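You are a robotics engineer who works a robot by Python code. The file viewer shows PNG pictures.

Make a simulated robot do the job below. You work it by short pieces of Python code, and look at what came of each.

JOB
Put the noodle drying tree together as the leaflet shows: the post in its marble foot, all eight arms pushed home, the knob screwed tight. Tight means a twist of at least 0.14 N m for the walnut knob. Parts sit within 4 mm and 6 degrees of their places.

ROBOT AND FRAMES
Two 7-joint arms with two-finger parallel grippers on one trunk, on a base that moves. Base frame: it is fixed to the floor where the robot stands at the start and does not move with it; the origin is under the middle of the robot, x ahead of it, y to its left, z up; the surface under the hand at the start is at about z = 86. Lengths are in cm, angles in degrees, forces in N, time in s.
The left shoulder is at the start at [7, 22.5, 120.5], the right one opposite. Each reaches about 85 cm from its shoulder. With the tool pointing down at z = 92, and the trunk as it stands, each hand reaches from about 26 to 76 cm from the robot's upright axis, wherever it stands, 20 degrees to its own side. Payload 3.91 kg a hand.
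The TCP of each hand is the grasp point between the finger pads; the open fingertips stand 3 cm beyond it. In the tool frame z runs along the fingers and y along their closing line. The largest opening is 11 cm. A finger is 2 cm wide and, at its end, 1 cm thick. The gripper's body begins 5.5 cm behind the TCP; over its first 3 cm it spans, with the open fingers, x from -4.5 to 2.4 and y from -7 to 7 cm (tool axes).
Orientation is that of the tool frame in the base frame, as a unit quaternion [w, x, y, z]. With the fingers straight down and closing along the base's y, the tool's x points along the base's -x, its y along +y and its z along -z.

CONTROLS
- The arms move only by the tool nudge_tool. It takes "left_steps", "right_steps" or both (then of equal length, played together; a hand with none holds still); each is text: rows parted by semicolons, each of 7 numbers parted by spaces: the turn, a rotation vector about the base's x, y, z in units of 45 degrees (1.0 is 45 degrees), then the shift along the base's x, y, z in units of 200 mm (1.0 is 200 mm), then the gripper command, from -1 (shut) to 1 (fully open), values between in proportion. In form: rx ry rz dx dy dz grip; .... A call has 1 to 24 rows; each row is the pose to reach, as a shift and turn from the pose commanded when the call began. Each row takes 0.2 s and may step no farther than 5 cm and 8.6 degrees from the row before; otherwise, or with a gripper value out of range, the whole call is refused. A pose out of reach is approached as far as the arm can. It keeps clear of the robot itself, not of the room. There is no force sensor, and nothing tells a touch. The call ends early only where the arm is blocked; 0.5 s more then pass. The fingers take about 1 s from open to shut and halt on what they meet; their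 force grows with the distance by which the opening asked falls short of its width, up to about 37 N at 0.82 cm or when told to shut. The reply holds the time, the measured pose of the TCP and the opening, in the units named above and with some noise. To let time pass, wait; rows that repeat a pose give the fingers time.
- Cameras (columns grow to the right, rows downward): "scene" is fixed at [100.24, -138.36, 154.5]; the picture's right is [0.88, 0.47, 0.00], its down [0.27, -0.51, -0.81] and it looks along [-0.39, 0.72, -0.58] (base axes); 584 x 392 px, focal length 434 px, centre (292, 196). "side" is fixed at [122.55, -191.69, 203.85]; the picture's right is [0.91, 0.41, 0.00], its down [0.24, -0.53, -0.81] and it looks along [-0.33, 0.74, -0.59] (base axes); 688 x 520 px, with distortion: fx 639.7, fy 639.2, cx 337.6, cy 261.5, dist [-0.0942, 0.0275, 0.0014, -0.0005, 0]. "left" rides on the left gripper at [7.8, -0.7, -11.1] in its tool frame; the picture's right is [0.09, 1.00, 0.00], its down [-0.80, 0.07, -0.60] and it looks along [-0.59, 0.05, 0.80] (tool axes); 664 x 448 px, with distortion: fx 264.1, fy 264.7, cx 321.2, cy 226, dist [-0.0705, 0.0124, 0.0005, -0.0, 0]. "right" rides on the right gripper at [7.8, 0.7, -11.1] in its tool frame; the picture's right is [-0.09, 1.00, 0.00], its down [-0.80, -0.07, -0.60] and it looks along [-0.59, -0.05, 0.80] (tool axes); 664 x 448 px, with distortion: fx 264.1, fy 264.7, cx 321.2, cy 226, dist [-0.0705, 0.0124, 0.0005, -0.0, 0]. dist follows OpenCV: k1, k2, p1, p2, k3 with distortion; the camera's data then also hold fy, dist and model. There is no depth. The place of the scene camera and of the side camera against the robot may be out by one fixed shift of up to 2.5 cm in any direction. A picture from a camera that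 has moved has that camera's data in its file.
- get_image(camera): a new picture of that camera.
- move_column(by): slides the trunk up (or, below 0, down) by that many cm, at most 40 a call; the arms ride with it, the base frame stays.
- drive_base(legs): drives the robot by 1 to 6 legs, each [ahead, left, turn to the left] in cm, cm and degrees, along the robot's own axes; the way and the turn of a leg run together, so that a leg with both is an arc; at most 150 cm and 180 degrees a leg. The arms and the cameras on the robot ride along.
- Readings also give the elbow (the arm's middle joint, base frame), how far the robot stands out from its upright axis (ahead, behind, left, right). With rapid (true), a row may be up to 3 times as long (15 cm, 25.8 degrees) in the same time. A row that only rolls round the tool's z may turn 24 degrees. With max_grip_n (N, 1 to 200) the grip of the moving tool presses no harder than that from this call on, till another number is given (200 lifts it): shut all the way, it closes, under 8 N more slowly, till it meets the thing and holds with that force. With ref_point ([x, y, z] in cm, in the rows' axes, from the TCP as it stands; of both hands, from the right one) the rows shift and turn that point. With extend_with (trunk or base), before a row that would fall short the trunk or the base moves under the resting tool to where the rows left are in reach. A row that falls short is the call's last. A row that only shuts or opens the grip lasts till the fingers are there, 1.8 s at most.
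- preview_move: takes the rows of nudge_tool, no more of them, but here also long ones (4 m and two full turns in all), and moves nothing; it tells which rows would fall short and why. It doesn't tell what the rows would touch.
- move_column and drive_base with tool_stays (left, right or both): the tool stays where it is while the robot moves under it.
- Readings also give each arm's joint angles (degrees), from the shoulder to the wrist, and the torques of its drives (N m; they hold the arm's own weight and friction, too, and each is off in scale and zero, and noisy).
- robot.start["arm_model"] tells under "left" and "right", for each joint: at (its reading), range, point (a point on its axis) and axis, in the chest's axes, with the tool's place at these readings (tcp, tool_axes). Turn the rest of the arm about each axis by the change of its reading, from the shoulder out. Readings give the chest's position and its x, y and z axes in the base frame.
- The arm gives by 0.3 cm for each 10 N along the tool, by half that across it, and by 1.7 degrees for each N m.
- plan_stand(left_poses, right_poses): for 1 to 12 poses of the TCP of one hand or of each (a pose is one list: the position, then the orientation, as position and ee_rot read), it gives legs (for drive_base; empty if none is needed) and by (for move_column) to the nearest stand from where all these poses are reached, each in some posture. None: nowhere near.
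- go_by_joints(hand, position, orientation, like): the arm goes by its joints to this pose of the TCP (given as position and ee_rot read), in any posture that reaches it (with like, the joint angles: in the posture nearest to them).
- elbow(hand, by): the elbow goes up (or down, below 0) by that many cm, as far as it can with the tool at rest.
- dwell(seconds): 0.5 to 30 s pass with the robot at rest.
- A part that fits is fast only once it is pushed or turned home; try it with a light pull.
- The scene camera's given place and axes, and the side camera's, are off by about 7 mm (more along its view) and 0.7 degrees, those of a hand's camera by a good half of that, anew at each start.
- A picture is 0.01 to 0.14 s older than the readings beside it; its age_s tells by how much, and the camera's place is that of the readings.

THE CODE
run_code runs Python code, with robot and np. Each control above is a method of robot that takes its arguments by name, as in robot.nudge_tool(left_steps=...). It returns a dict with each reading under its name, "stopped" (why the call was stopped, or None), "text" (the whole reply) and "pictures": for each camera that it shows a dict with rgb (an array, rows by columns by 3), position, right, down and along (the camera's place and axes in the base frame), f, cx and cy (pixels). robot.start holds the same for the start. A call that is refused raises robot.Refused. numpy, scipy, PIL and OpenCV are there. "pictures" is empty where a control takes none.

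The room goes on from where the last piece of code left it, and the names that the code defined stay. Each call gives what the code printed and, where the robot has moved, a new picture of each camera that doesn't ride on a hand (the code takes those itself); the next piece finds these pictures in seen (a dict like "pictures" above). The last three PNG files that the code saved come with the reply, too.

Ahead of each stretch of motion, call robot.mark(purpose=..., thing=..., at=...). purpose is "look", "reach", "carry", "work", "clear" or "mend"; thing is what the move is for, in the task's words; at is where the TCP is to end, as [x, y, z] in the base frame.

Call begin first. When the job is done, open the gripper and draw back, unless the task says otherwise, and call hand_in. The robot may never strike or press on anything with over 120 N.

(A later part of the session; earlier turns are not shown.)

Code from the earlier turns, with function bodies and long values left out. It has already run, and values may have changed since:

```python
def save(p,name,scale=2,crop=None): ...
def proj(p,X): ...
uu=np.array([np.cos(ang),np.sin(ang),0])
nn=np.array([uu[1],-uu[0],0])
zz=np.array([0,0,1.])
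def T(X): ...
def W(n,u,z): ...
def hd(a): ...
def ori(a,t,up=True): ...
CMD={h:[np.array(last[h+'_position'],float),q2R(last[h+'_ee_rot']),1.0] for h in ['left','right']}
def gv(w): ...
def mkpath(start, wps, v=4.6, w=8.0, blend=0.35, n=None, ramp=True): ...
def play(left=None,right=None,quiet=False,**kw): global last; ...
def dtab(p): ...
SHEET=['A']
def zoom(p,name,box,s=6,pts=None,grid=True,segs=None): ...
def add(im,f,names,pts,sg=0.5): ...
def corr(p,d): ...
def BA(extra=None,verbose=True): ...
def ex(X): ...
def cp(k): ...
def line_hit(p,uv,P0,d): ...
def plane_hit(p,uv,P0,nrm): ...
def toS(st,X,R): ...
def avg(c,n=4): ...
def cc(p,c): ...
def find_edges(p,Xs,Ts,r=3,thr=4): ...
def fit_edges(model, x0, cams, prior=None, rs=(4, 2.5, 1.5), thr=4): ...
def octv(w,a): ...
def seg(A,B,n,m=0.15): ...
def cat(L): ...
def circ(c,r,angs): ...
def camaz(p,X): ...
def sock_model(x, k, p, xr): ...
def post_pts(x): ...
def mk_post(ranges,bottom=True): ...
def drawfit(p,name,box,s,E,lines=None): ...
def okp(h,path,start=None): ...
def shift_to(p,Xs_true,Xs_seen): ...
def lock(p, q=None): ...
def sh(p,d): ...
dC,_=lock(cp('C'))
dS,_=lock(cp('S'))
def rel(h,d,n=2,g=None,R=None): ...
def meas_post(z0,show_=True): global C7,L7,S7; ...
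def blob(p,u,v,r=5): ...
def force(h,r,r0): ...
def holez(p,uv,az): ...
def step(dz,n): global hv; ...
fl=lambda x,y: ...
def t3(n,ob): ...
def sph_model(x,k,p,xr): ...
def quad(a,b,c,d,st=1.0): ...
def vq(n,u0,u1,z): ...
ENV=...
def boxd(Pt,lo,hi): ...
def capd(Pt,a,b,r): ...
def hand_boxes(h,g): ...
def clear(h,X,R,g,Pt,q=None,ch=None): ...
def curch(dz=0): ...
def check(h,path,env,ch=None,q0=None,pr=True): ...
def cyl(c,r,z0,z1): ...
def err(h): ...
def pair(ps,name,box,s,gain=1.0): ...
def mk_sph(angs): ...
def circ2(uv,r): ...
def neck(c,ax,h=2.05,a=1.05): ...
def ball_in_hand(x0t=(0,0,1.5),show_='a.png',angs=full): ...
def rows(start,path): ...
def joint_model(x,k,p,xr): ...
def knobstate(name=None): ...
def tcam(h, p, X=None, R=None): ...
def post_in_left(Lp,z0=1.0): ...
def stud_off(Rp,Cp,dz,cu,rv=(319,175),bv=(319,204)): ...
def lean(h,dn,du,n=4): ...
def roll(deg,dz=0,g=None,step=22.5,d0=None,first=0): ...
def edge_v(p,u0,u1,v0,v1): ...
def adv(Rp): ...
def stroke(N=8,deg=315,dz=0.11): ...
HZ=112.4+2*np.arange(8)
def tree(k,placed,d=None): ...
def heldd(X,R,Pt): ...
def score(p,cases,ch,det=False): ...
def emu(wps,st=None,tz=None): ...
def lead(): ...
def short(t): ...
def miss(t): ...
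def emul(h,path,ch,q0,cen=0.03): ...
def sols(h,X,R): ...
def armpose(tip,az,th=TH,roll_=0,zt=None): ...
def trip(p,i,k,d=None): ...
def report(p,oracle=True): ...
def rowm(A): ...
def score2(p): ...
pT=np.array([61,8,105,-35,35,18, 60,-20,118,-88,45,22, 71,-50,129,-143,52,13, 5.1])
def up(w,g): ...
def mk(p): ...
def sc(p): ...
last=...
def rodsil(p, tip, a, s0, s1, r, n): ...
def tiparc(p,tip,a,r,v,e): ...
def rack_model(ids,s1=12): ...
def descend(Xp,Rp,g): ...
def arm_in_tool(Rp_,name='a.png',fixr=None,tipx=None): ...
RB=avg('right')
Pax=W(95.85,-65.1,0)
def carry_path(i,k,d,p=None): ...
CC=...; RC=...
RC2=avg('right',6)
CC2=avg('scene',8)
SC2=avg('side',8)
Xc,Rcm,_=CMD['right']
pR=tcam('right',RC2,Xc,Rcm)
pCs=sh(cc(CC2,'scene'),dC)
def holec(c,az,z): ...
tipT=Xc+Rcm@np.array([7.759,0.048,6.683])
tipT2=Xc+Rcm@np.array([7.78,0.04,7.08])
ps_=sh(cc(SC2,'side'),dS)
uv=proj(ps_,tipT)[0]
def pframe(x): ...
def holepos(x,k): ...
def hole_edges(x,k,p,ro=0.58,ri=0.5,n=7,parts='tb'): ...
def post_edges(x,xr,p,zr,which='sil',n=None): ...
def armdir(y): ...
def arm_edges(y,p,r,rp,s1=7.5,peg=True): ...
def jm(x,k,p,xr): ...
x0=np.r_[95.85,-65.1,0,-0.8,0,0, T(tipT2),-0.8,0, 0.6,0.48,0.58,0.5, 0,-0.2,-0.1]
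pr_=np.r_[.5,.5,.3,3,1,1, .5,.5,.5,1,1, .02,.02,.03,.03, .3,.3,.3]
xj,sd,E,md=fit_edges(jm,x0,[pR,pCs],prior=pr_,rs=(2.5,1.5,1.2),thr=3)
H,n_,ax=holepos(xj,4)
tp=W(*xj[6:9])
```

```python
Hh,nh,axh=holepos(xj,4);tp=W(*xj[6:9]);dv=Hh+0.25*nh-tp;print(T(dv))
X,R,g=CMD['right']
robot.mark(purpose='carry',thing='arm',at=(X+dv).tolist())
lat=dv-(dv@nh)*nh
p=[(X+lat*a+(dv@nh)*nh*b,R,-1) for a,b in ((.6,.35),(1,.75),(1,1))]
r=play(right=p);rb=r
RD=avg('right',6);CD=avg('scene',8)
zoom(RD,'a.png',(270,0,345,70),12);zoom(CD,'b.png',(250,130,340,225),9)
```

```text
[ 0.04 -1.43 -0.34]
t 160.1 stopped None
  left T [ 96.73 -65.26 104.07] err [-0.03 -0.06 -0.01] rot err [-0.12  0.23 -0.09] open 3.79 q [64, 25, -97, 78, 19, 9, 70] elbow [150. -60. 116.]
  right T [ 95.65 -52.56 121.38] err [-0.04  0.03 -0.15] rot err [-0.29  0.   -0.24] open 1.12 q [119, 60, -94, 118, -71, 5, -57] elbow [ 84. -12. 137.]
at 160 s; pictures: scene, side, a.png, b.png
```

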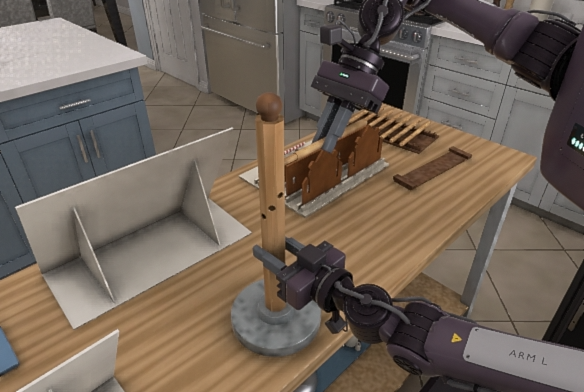

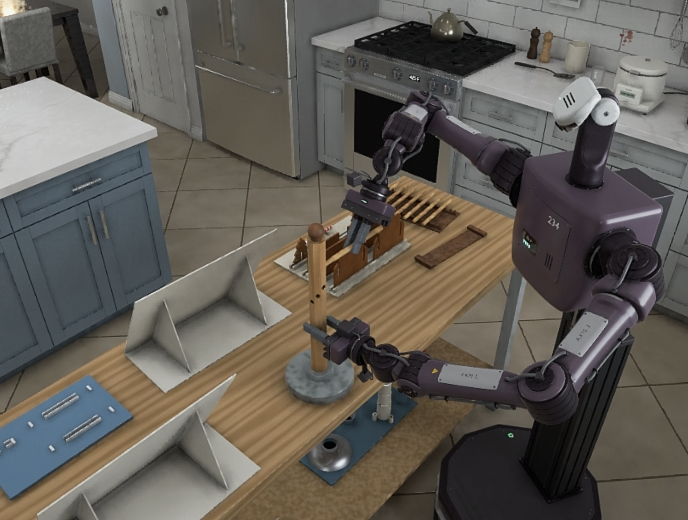

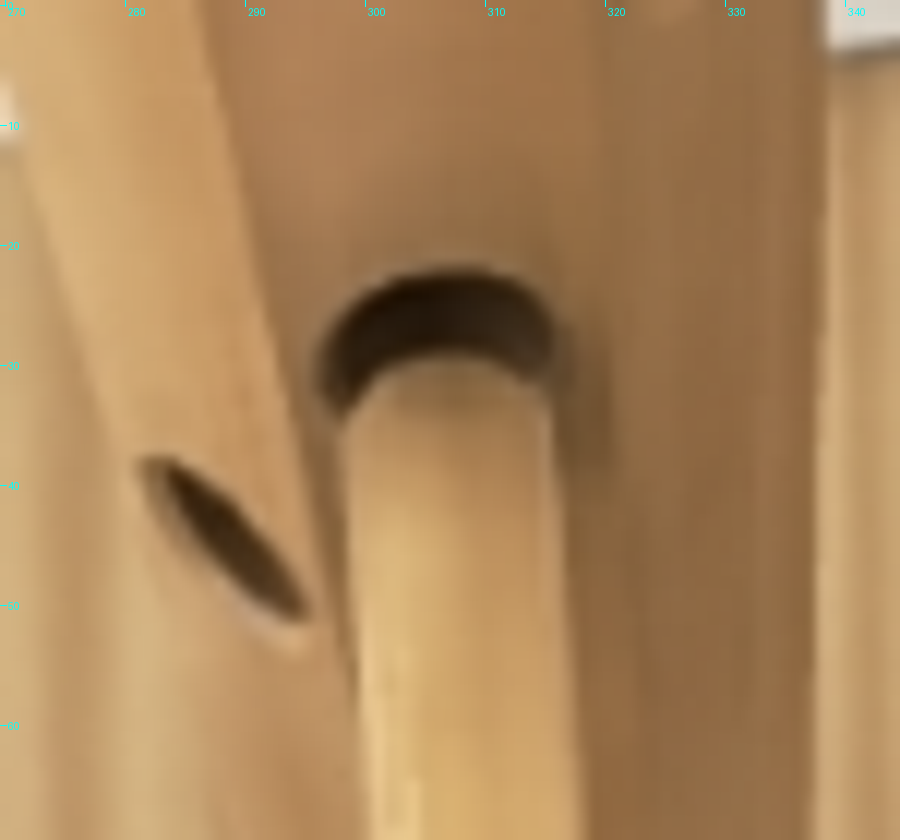

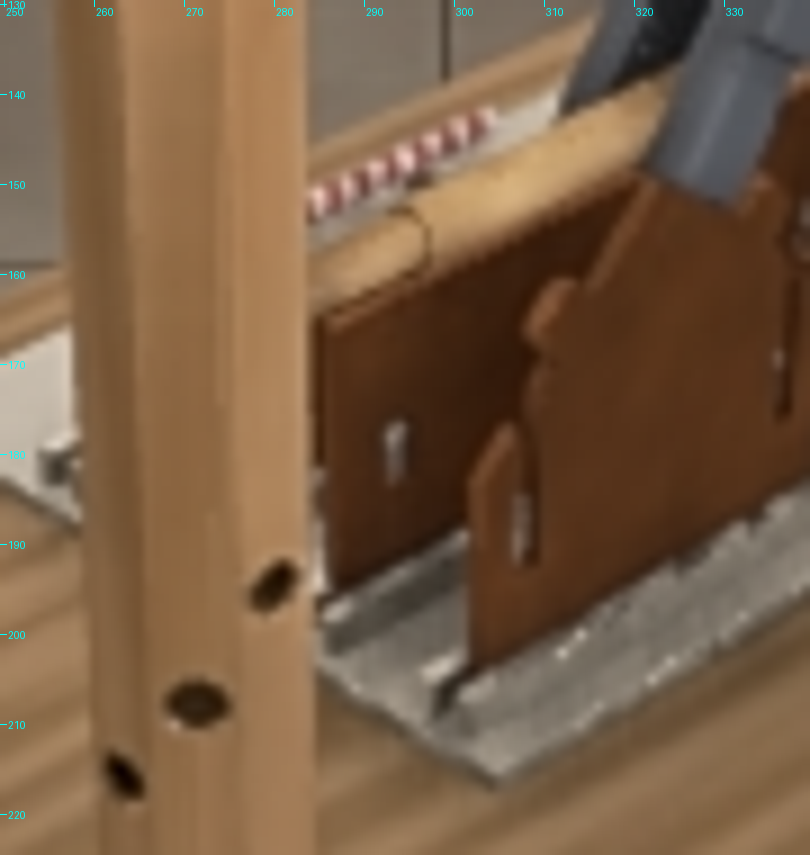

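```python
tipL=Rcm.T@(W(*xj[6:9])-Xc);dirL=Rcm.T@armdir(xj[6:11]);xj0=xj.copy()
Xc2,Rc2,_=CMD['right'];pR2=tcam('right',RD,Xc2,Rc2);pC2=sh(cc(CD,'scene'),dC)
def jm2(x,k,p,xr):
    # x: hand shift(3)
    d=W(*x[:3]);tip=Xc2+Rc2@tipL;a=Rc2@dirL
    if k==0:
        L=hole_edges(xj0[:6],4,p,0.56,0.503,11,'t')+hole_edges(xj0[:6],3,p,0.56,0.503)+post_edges(xj0[:6],xj0[:6],p,(110,121),'r')+post_edges(xj0[:6],xj0[:6],p,(117.5,121),[0])+post_edges(xj0[:6],xj0[:6],p,(118.5,120.5),'l')
        X_,T_=cat(L);return X_-d,T_
    L=rodsil(p,tip,a,3.0,7,0.616,16)[0]+rodsil(p,tip,a,1,2.3,0.495,4)[0];X_,T_=cat(L);return X_+d+W(*xj0[15:18]),T_
xh,sd,E,md=fit_edges(jm2,np.zeros(3),[pR2,pC2],prior=np.ones(3)*.3,rs=(2.5,1.5,1.2),thr=3);print(xh,sd,md)
tp=Xc2+Rc2@tipL+W(*xh);print('hole-tip',T(Hh-tp))
drawfit(RD,'a.png',(260,0,350,100),9,E[:1])
```

```text
[0.01 0.07 0.02] [0.   0.01 0.02] 0.16233886523088834
hole-tip [-0.01 -0.32 -0.02]
at 160 s; pictures: a.png
```

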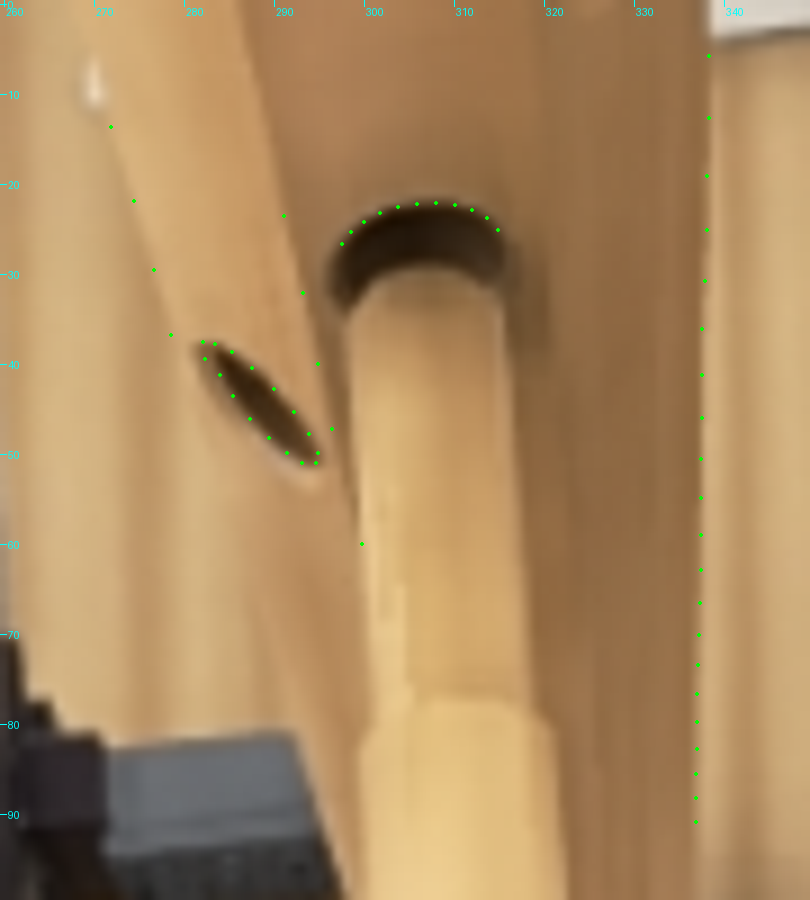

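```python
ain=-nh;print(T(ain))
X,R,g=CMD['right'];X_m=X.copy()
robot.mark(purpose='work',thing='arm',at=(X+2.9*ain).tolist())
r=play(right=[(X+ain*s,R,-1) for s in (0.3,0.7,1.2,1.7)]);r1=r
print(force('right',r,rb),force('left',r,rb))
RE=avg('right',4);CE=avg('scene',6)
pair([RD,RE],'a.png',(270,0,345,100),7);pair([CD,CE],'b.png',(245,90,340,225),6)
```

```text
[ 0.02 -1.    0.02]
t 161.3 stopped None
  left T [ 96.69 -65.19 104.15] err [-0.08  0.01  0.07] rot err [ 0.04  0.25 -0.09] open 3.79 q [64, 25, -97, 78, 19, 9, 70] elbow [150. -60. 116.]
  right T [ 95.77 -54.31 121.35] err [ 0.04 -0.02 -0.21] rot err [-0.31 -0.03 -0.33] open 1.12 q [118, 57, -95, 115, -70, 4, -57] elbow [ 84. -13. 137.]
(array([0.3, 1.5, 1.6]), array([-0.04,  0.02, -0.03])) (array([2.4, 0.3, 0.5]), array([-0.06, -0.03,  0.02]))
at 161 s; pictures: scene, side, a.png, b.png
```

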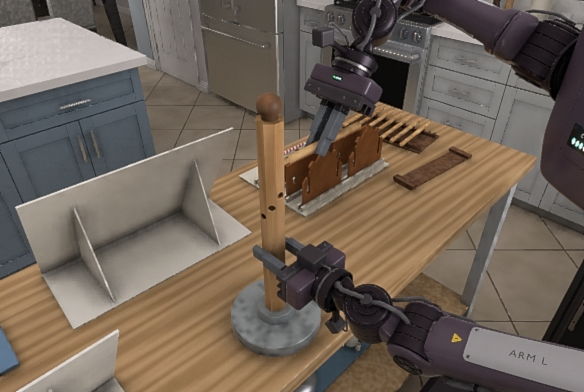

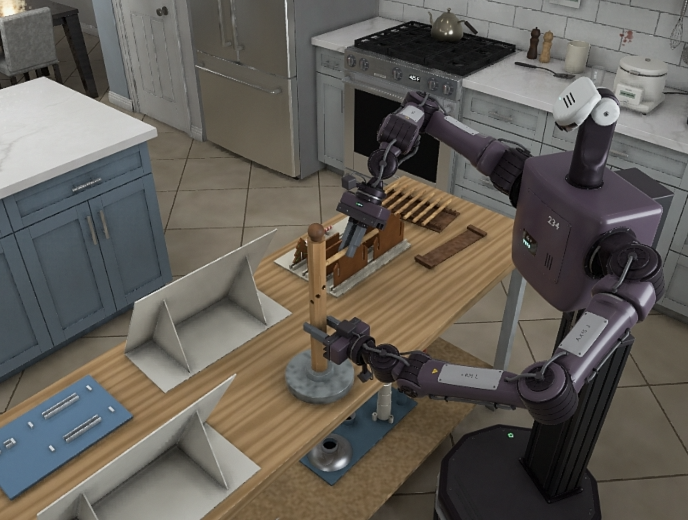

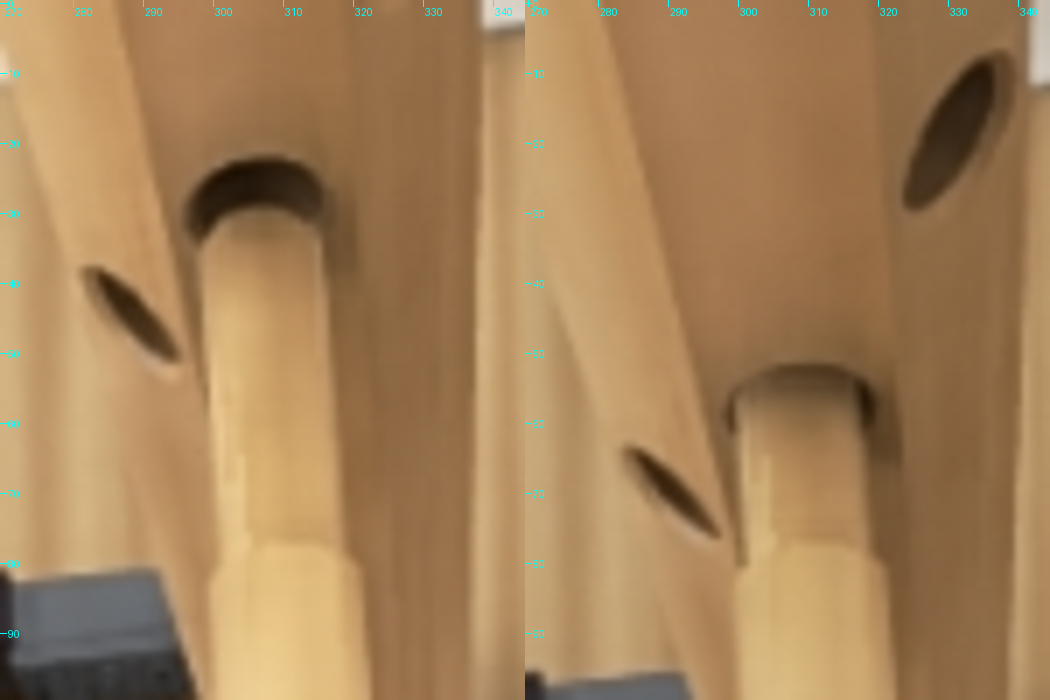

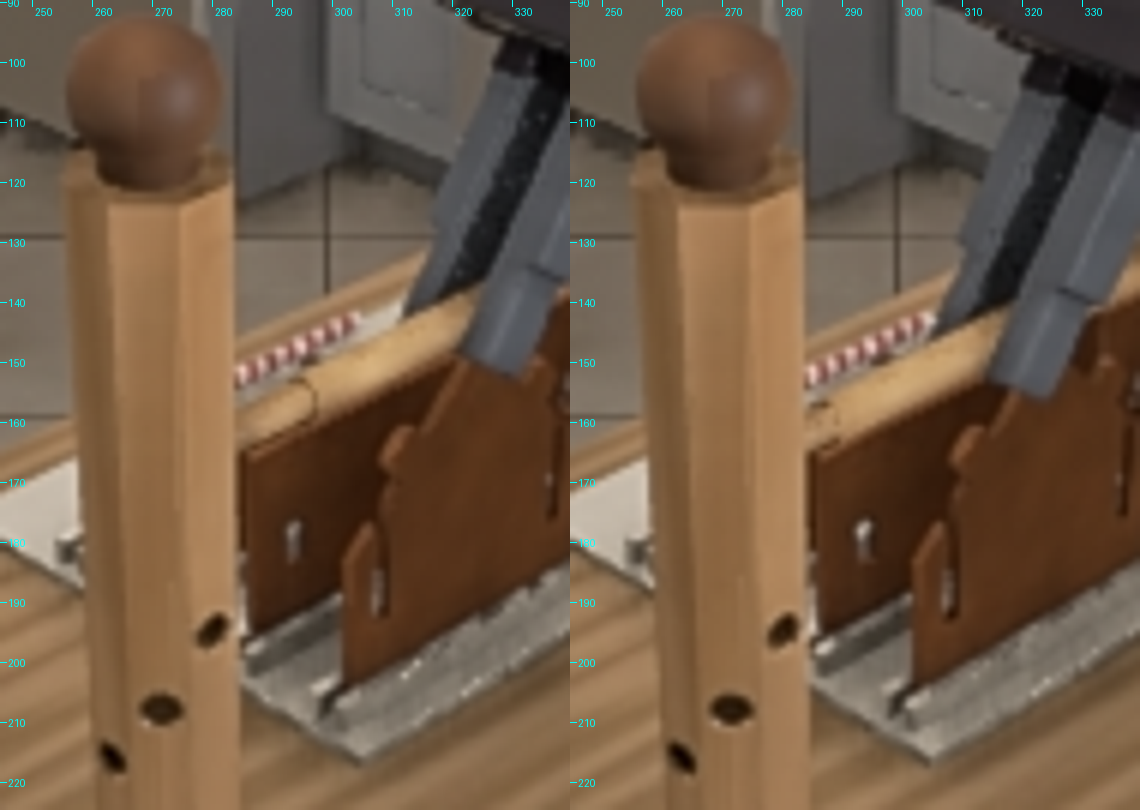

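```python
X,R,g=CMD['right']
r=play(right=[(X_m+ain*s,R,-1) for s in (2.2,2.6,2.95)]);r2=r
print(force('right',r,r1),force('left',r,r1))
RF=avg('right',4);CF=avg('scene',6)
pair([RE,RF],'a.png',(270,20,345,120),7);pair([CE,CF],'b.png',(245,90,340,225),6)
```

```text
t 162.1 stopped None
  left T [ 96.7  -65.17 104.15] err [-0.07  0.02  0.07] rot err [-0.12  0.23 -0.09] open 3.79 q [64, 25, -97, 78, 19, 9, 70] elbow [150. -60. 116.]
  right T [ 95.75 -55.45 121.35] err [-0.01  0.09 -0.23] rot err [-0.31 -0.03 -0.33] open 1.12 q [118, 55, -95, 113, -69, 4, -58] elbow [ 84. -14. 137.]
(array([-0.1, -0.2, -0.4]), array([-0.09, -0.  ,  0.06])) (array([-2.6, -0.7, -0.9]), array([ 0.15,  0.13, -0.09]))
at 162 s; pictures: scene, side, a.png, b.png
```

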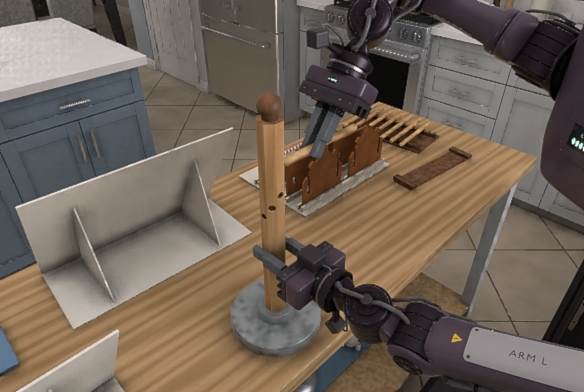

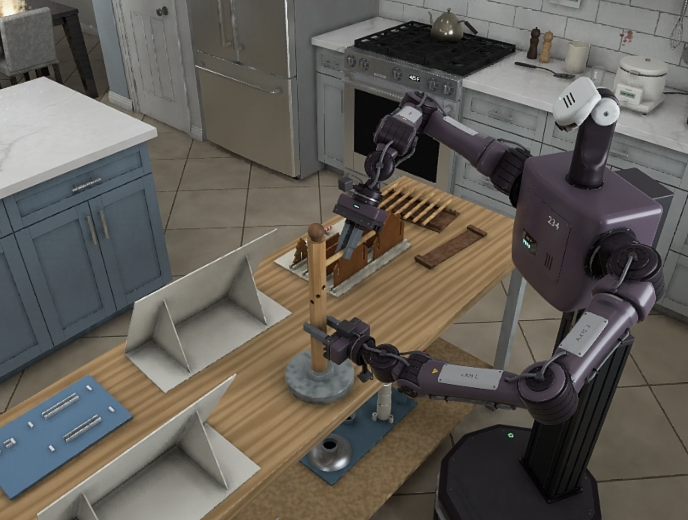

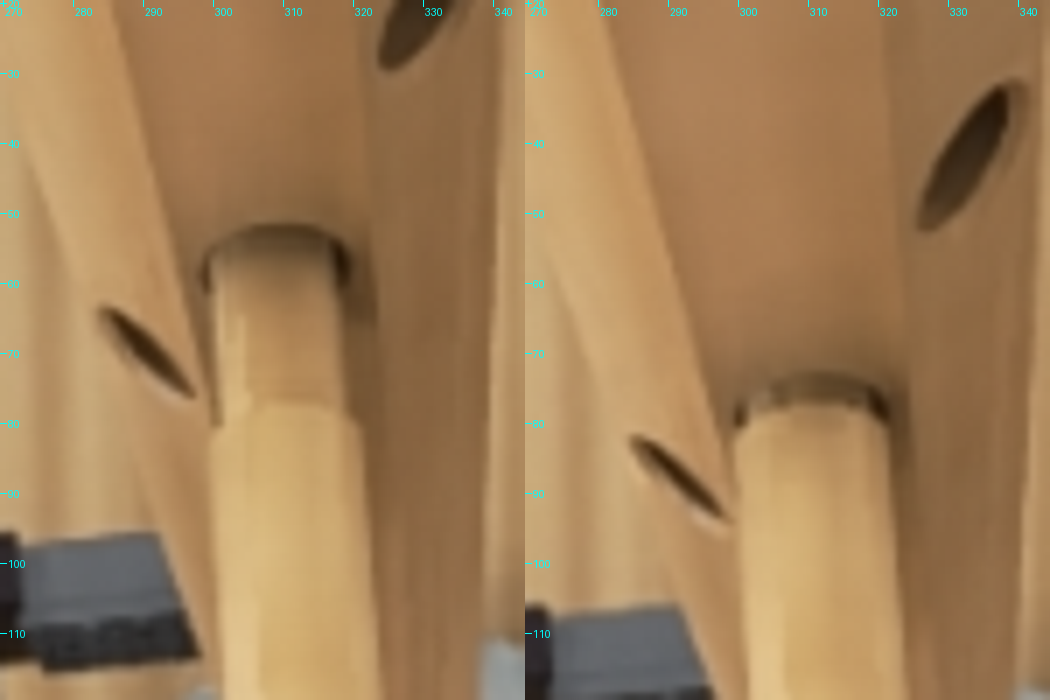

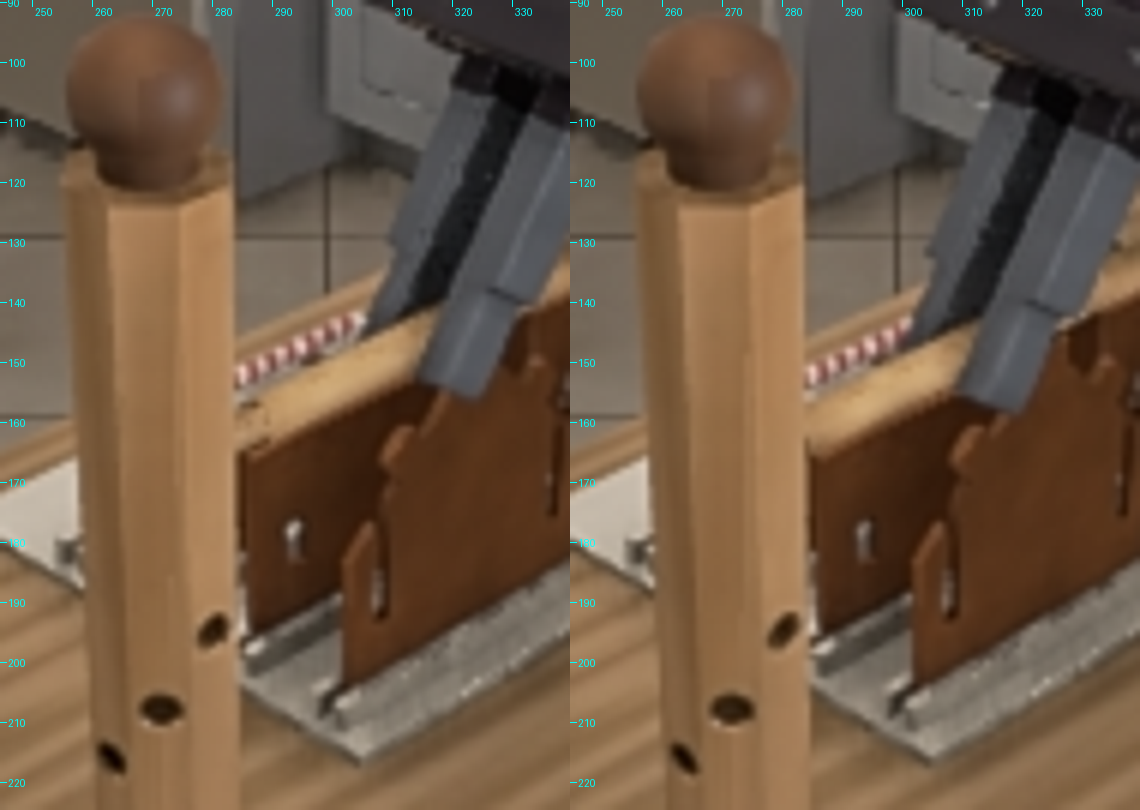

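```python
X,R,g=CMD['right']
r=play(right=[(X_m+ain*s,R,-1) for s in (3.2,3.45)]);r3=r
print(force('right',r,r1),force('left',r,r1))
RG_=avg('right',4);CG=avg('scene',6)
pair([RF,RG_],'a.png',(270,20,345,120),7);pair([CF,CG],'b.png',(245,90,340,225),6)
```

```text
t 162.8 stopped None
  left T [ 96.55 -65.4  104.06] err [-0.22 -0.21 -0.02] rot err [0.37 0.23 0.24] open 3.79 q [64, 25, -96, 78, 19, 9, 71] elbow [150. -60. 116.]
  right T [ 95.72 -55.97 121.43] err [-0.05  0.08 -0.16] rot err [-0.12 -0.08 -0.05] open 1.12 q [118, 54, -95, 112, -69, 4, -58] elbow [ 84. -15. 137.]
(array([-0.4, -5.3,  1.8]), array([0.96, 0.12, 0.02])) (array([-1.8,  3.2, -0.4]), array([-0.33,  0.11,  0.36]))
at 163 s; pictures: scene, side, a.png, b.png
```

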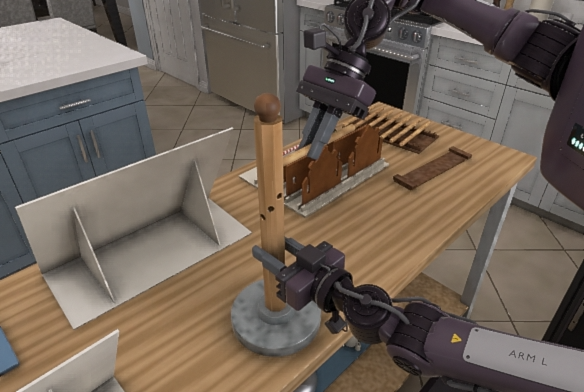

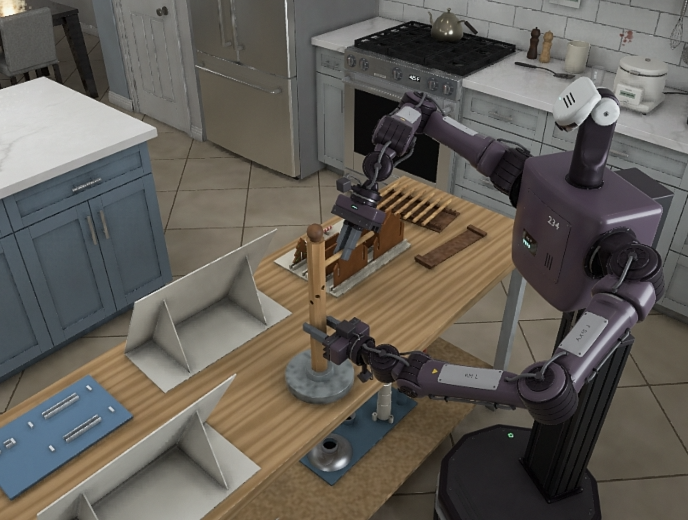

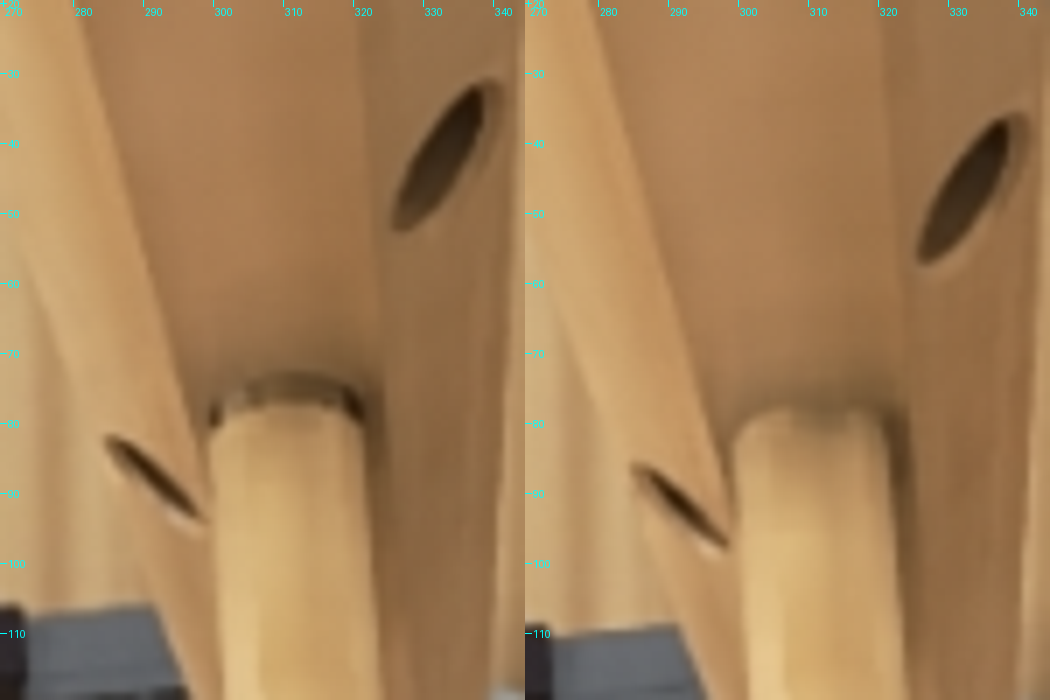

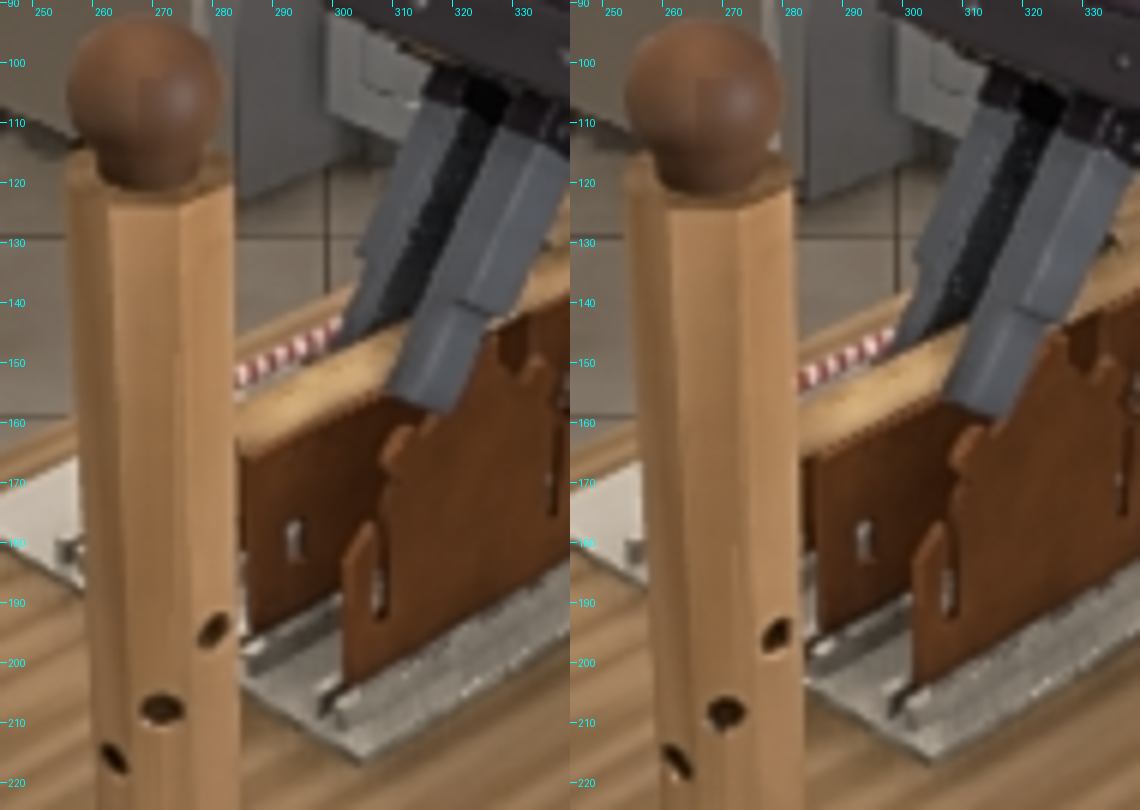

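```python
X,R,g=CMD['right']
def hb(p): return np.round(blob(p,*HB,r=13),2)
r=play(right=[(X_m+ain*s,R,-1) for s in (3.65,3.85)]);r4=r
print(force('right',r,r1),force('left',r,r1))
RH=avg('right',4);CH=avg('scene',6)
r=play(right=[(X_m+ain*s,R,-1) for s in (3.4,3.0,2.65)]);r5=r
print(force('right',r,r1),force('left',r,r1))
RI=avg('right',4);CI=avg('scene',6)
HB=(332,46);print([hb(p).tolist() for p in (RF,RG_,RH,RI)])
pair([RG_,RH,RI],'a.png',(275,20,345,120),6);pair([CG,CH,CI],'b.png',(245,90,340,225),4)
```

```text
t 163.4 stopped None
  left T [ 96.65 -65.39 104.19] err [-0.12 -0.19  0.11] rot err [0.71 0.2  0.08] open 3.79 q [64, 25, -96, 78, 19, 9, 71] elbow [150. -60. 116.]
  right T [ 95.83 -56.13 121.51] err [ 0.06  0.32 -0.08] rot err [ 0.08 -0.23 -0.07] open 1.12 q [118, 54, -95, 111, -69, 4, -58] elbow [ 84. -15. 137.]
(array([-0.4, -8.7, -0.1]), array([ 0.8 ,  0.04, -0.04])) (array([-2.2,  4.8,  0.9]), array([-0.44, -0.29, -0.01]))
t 164.4 stopped None
  left T [ 96.62 -65.26 104.05] err [-0.15 -0.07 -0.03] rot err [-0.2   0.21 -0.17] open 3.79 q [64, 25, -97, 78, 19, 9, 70] elbow [149. -60. 116.]
  right T [ 95.75 -55.2  121.48] err [-0.    0.05 -0.09] rot err [-0.16 -0.19 -0.09] open 1.12 q [118, 55, -94, 113, -70, 4, -58] elbow [ 84. -14. 137.]
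(array([ 0.2, -1. ,  0.5]), array([0.37, 0.08, 0.07])) (array([-1.9, -0. , -0. ]), array([ 0.14, -0.04,  0.05]))
[[333.02, 41.39], [333.03, 46.21], [332.73, 45.87], [332.63, 36.97]]
at 164 s; pictures: scene, side, a.png, b.png
```

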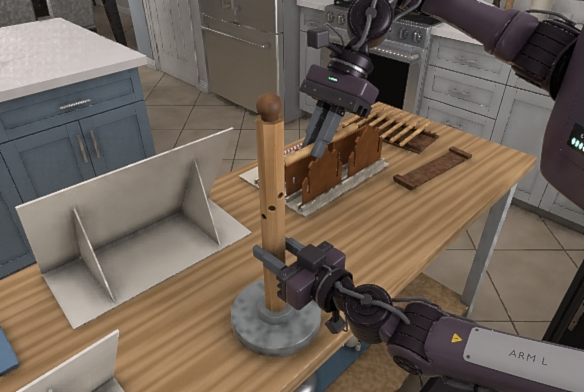

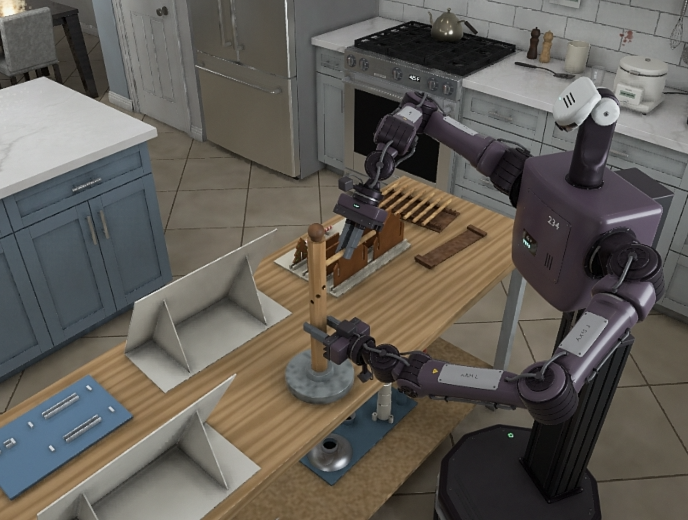

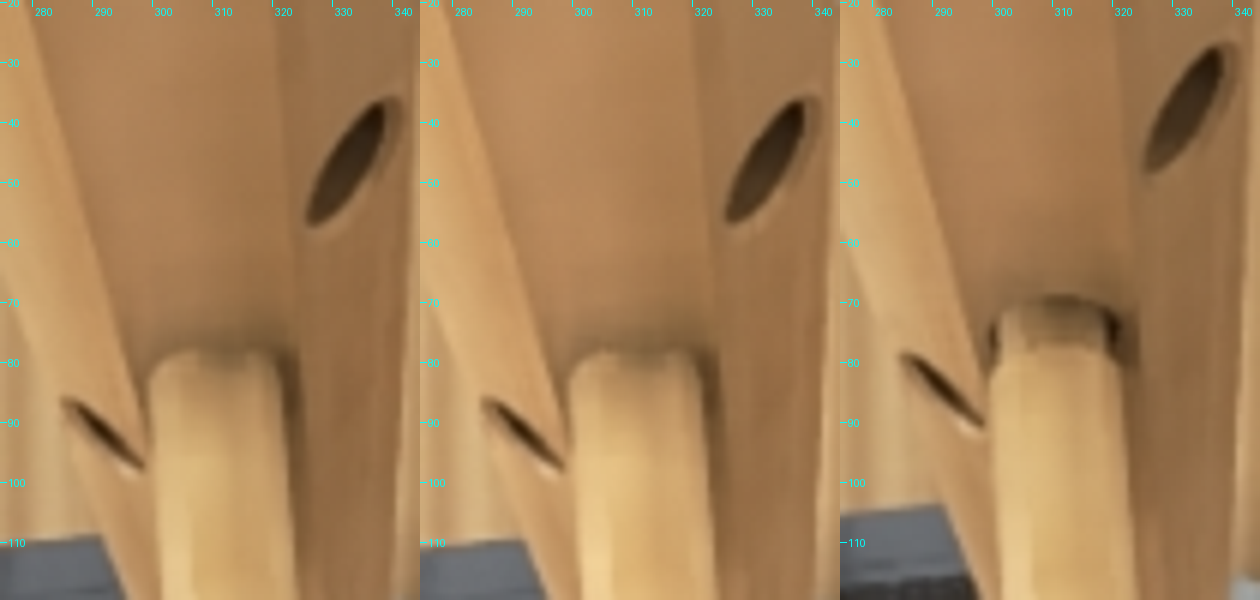

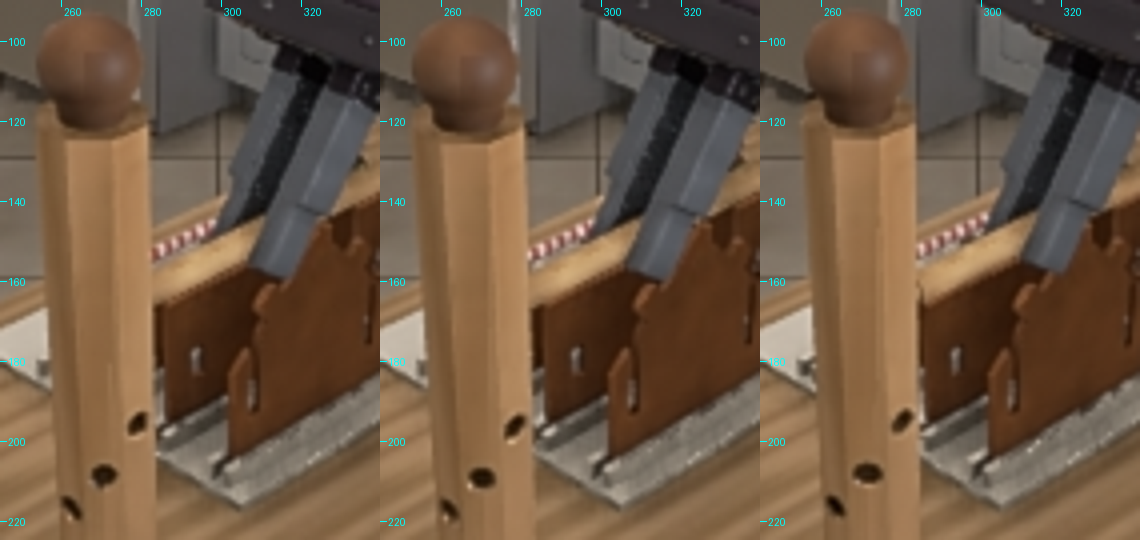

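```python
def stretch(p,lo=60,hi=230):
    q=dict(p);q['rgb']=np.clip((np.asarray(p['rgb'],float)-lo*np.array([1,.75,.4]))*255/((hi-lo)*np.array([1,.9,.8])),0,255);return q
pair([stretch(p) for p in (RI,RF,RG_,RH)],'a.png',(294,60,328,92),11)
for nm_,p in (('RD',RD),('RE',RE),('RI',RI),('RF',RF),('RG',RG_),('RH',RH)):
    im=np.asarray(p['rgb'],float).mean(2);print(nm_,im[66:84,308:313].mean(1).round().astype(int).tolist())
RB2=RB
zoom(RB,'b.png',(280,10,340,100),10)
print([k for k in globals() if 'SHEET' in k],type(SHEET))
```

```text
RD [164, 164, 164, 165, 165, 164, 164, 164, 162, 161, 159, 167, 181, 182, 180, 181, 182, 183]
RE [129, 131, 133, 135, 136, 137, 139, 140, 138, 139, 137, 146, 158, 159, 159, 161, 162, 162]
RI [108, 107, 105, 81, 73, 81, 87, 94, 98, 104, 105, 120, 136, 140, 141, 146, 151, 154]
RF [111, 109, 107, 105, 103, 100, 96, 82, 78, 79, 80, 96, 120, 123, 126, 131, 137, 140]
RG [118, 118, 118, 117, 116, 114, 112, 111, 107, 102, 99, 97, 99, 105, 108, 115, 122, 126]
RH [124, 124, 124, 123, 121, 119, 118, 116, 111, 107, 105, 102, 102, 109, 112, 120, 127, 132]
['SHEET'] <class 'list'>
at 164 s; pictures: a.png, b.png
```

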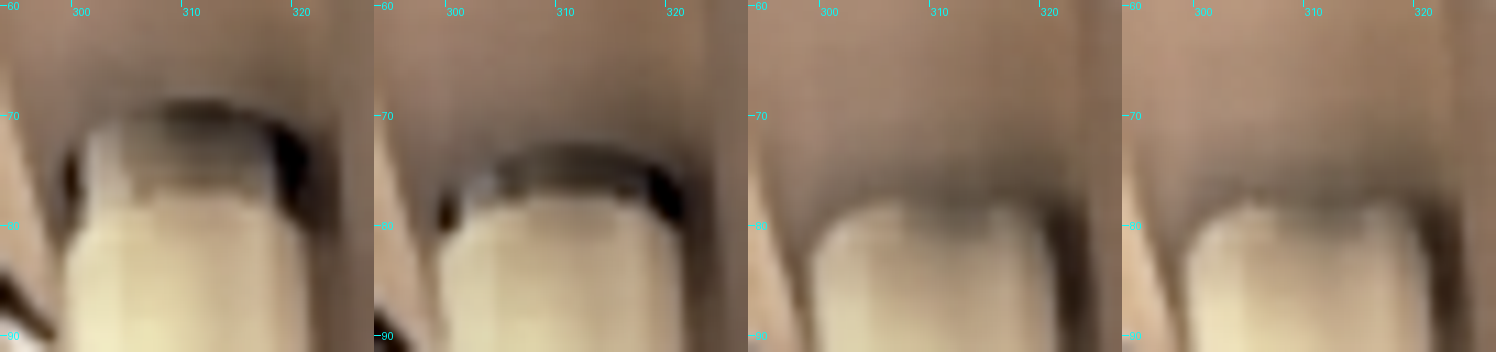

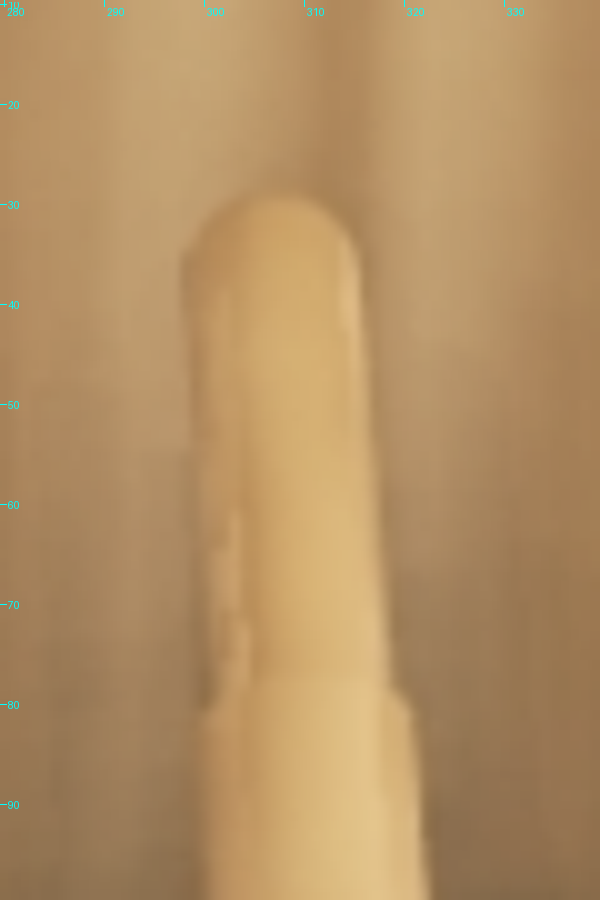

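```python
XL,RL,_=CMD['left'];print(T(XL),np.degrees(np.arctan2(-RL[:,2]@nn,-RL[:,2]@uu)),RL[2])
azL=np.degrees(np.arctan2(-RL[:,2]@nn,-RL[:,2]@uu));Ax=XL-1.0*hd(azL);print(T(Ax))
def lpose(a,g,A=None): 
    A=Ax if A is None else A
    return (A+1.0*hd(a),ori(a+180,90,False),g)
def ease(n,ramp=3):
    v=np.minimum(1,np.minimum(np.arange(1,n+1),np.arange(n,0,-1))/(ramp+.0));return np.cumsum(v)/v.sum()
def lswing(a0,a1,g,vmax=8.2,ramp=2,A=None):
    n=int(np.ceil(abs(a1-a0)/vmax))+ramp-1
    while np.abs(np.diff(np.r_[0,ease(n,ramp)])*(a1-a0)).max()>vmax: n+=1
    return [lpose(a0+(a1-a0)*s,g,A) for s in ease(n,ramp)]
GO=gv(2.6)
def return_path(start,i,k,d,lift=4.5,p=None):
    X,R,_=start;A=trip(pT if p is None else p,i,k,d);Xp,Rp,_=A[0]
    wps=[(X-lift*R[:,2],R,GO)]+[(a[0],a[1],GO) for a in (A[4],A[3],A[2])]+[(Xp+9*zz,Rp,GO)]
    pa=mkpath([X,R,GO],wps,v=4.6,w=8,blend=0.6);return [(a,b,GO) for a,b,_ in pa]
X,R,g=CMD['right'];home=[X_m+ain*3.4,R,GO]
rp=return_path(home,6,4,-0.8);print(len(rp),okp('right',rp))
env=dict(ENV);env['tree']=tree(4,[],-0.8)
v,Q,o=check('right',rp,env)
armP=np.array([Hh+s*nh for s in np.arange(0,17.5,.5)])
print([round(clear('right',a,b,g_,armP)[0]-0.62,1) for a,b,g_ in rp[:10]])
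lp=lswing(azL,azL-45,gv(7));lt=lswing(azL-45,125,-1,5,3);print(len(lp),len(lt),okp('left',lp),okp('left',lp+lt))
v,Q,o=check('left',lp+lt,ENV)
```

```text
[ 96.77 -65.19 104.08] 88.95255351084695 [-1.   -0.   -0.02]
[ 95.77 -65.21 104.08]
27 True
right margin -1 {'leaf1': (13.0, 6, 0), 'leaf2': (36.1, 0, 1), 'ginger': (11.2, 18, 0), 'table': (10.0, 26, 0), 'tree': (5.1, 0, 0)} 
[np.float64(0.6), np.float64(1.1), np.float64(2.8), np.float64(6.5), np.float64(10.8), np.float64(13.6), np.float64(16.7), np.float64(18.7), np.float64(19.4), np.float64(20.6)]
7 19 True True
left margin 31 {'leaf1': (23.3, 6, 1), 'leaf2': (15.7, 25, 4), 'ginger': (26.9, 6, 3), 'table': (7.3, 1, 5)} [[62, 26, -95, 80, 21, 5, 68], [68, 10, -93, 39, 1, 66, 68]]
at 164 s; pictures: scene, side
```

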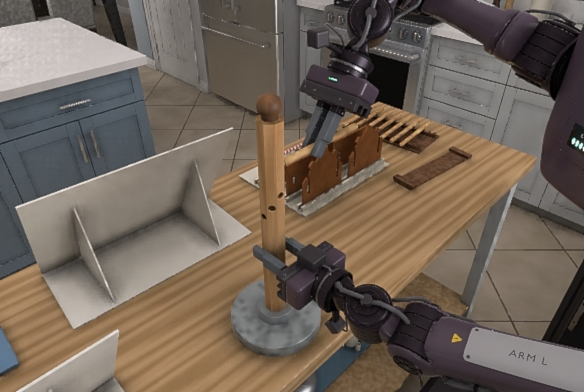

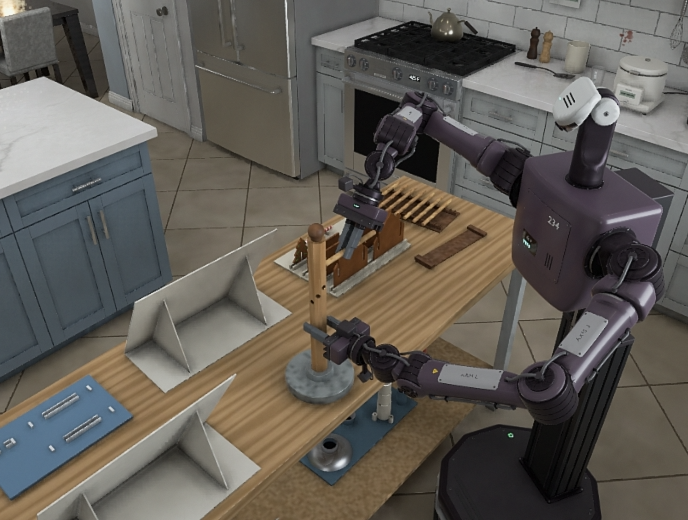

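```python
def knobx(p):
    pc=sh(cc(p,'scene'),dC);im=np.asarray(p['rgb'],float)
    out=[]
    for v0,v1,u0,u1 in ((124,150,252,261),(124,145,278,290)):
        pr=im[v0:v1,u0:u1].mean(0);g=np.linalg.norm(np.diff(pr,axis=0),axis=1);i=g.argmax();j=np.arange(max(0,i-1),min(len(g),i+2));out.append(u0+0.5+(g[j]*j).sum()/g[j].sum())
    return np.round(out,2)
for nm_,p in (('CC2',CC2),('CD',CD),('CE',CE),('CF',CF),('CG',CG),('CH',CH),('CI',CI)): print(nm_,knobx(p))
for r_ in (rb,r1,r2,r3,r4,r5): print(np.round(r_['right_joint torques'],2),np.round(r_['left_joint torques'],2))
```

```text
CC2 [256.66 283.68]
CD [256.35 283.5 ]
CE [256.3  283.49]
CF [256.45 283.49]
CG [254.65 281.74]
CH [253.61 281.14]
CI [256.38 283.51]
[12.5  -2.4   8.3  -2.74  1.05 -0.35  0.07] [18.21 -0.64  4.48  2.82  0.76  0.07 -0.03]
[13.91 -2.25  8.56 -2.66  1.06 -0.32  0.08] [18.2   0.03  4.43  2.85  0.85  0.13 -0.09]
[13.76 -2.28  8.55 -2.62  1.13 -0.34  0.03] [18.13 -0.63  4.49  2.73  0.77  0.09  0.06]
[14.33 -3.13  8.91 -3.54  1.34 -0.48  0.  ] [17.7  -2.01  4.02  4.16  0.74  0.38 -0.41]
[13.83 -3.51  8.6  -3.89  1.86 -0.72  0.09] [18.11 -3.32  3.88  5.34  0.47  0.96 -0.54]
[13.94 -2.66  8.57 -2.64  1.02 -0.22 -0.02] [18.68 -0.71  4.35  2.97  0.82  0.07  0.05]
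at 164 s; pictures: none, as the robot has not moved
```

```python
X,R,g=CMD['right']
robot.mark(purpose='work',thing='arm',at=(X_m+3.5*ain).tolist())
r=play(right=[(X_m+ain*s,R,-1) for s in (3.0,3.3,3.5,3.5)],quiet=True);print(force('right',r,r1))
RJ=avg('right',3)
robot.mark(purpose='clear',thing='arm',at=(X_m+3.5*ain).tolist())
r=play(right=[(X_m+ain*3.5,R,GO)])
RK=avg('right',4);CK=avg('scene',6)
pair([RJ,RK],'a.png',(275,20,360,260),4);pair([CI,CK],'b.png',(245,90,400,225),4)
```

```text
(array([-0.2, -3. , -0.7]), array([ 0.08, -0.02,  0.  ]))
t 166.1 stopped None
  left T [ 96.66 -65.21 104.16] err [-0.11 -0.01  0.08] rot err [-0.2   0.21 -0.01] open 3.79 q [64, 25, -97, 78, 19, 8, 70] elbow [149. -60. 117.]
  right T [ 95.75 -56.06 121.44] err [-0.02  0.04 -0.15] rot err [-0.02 -0.06 -0.29] open 2.59 q [117, 54, -94, 111, -70, 4, -58] elbow [ 84. -15. 137.]
at 166 s; pictures: scene, side, a.png, b.png
```

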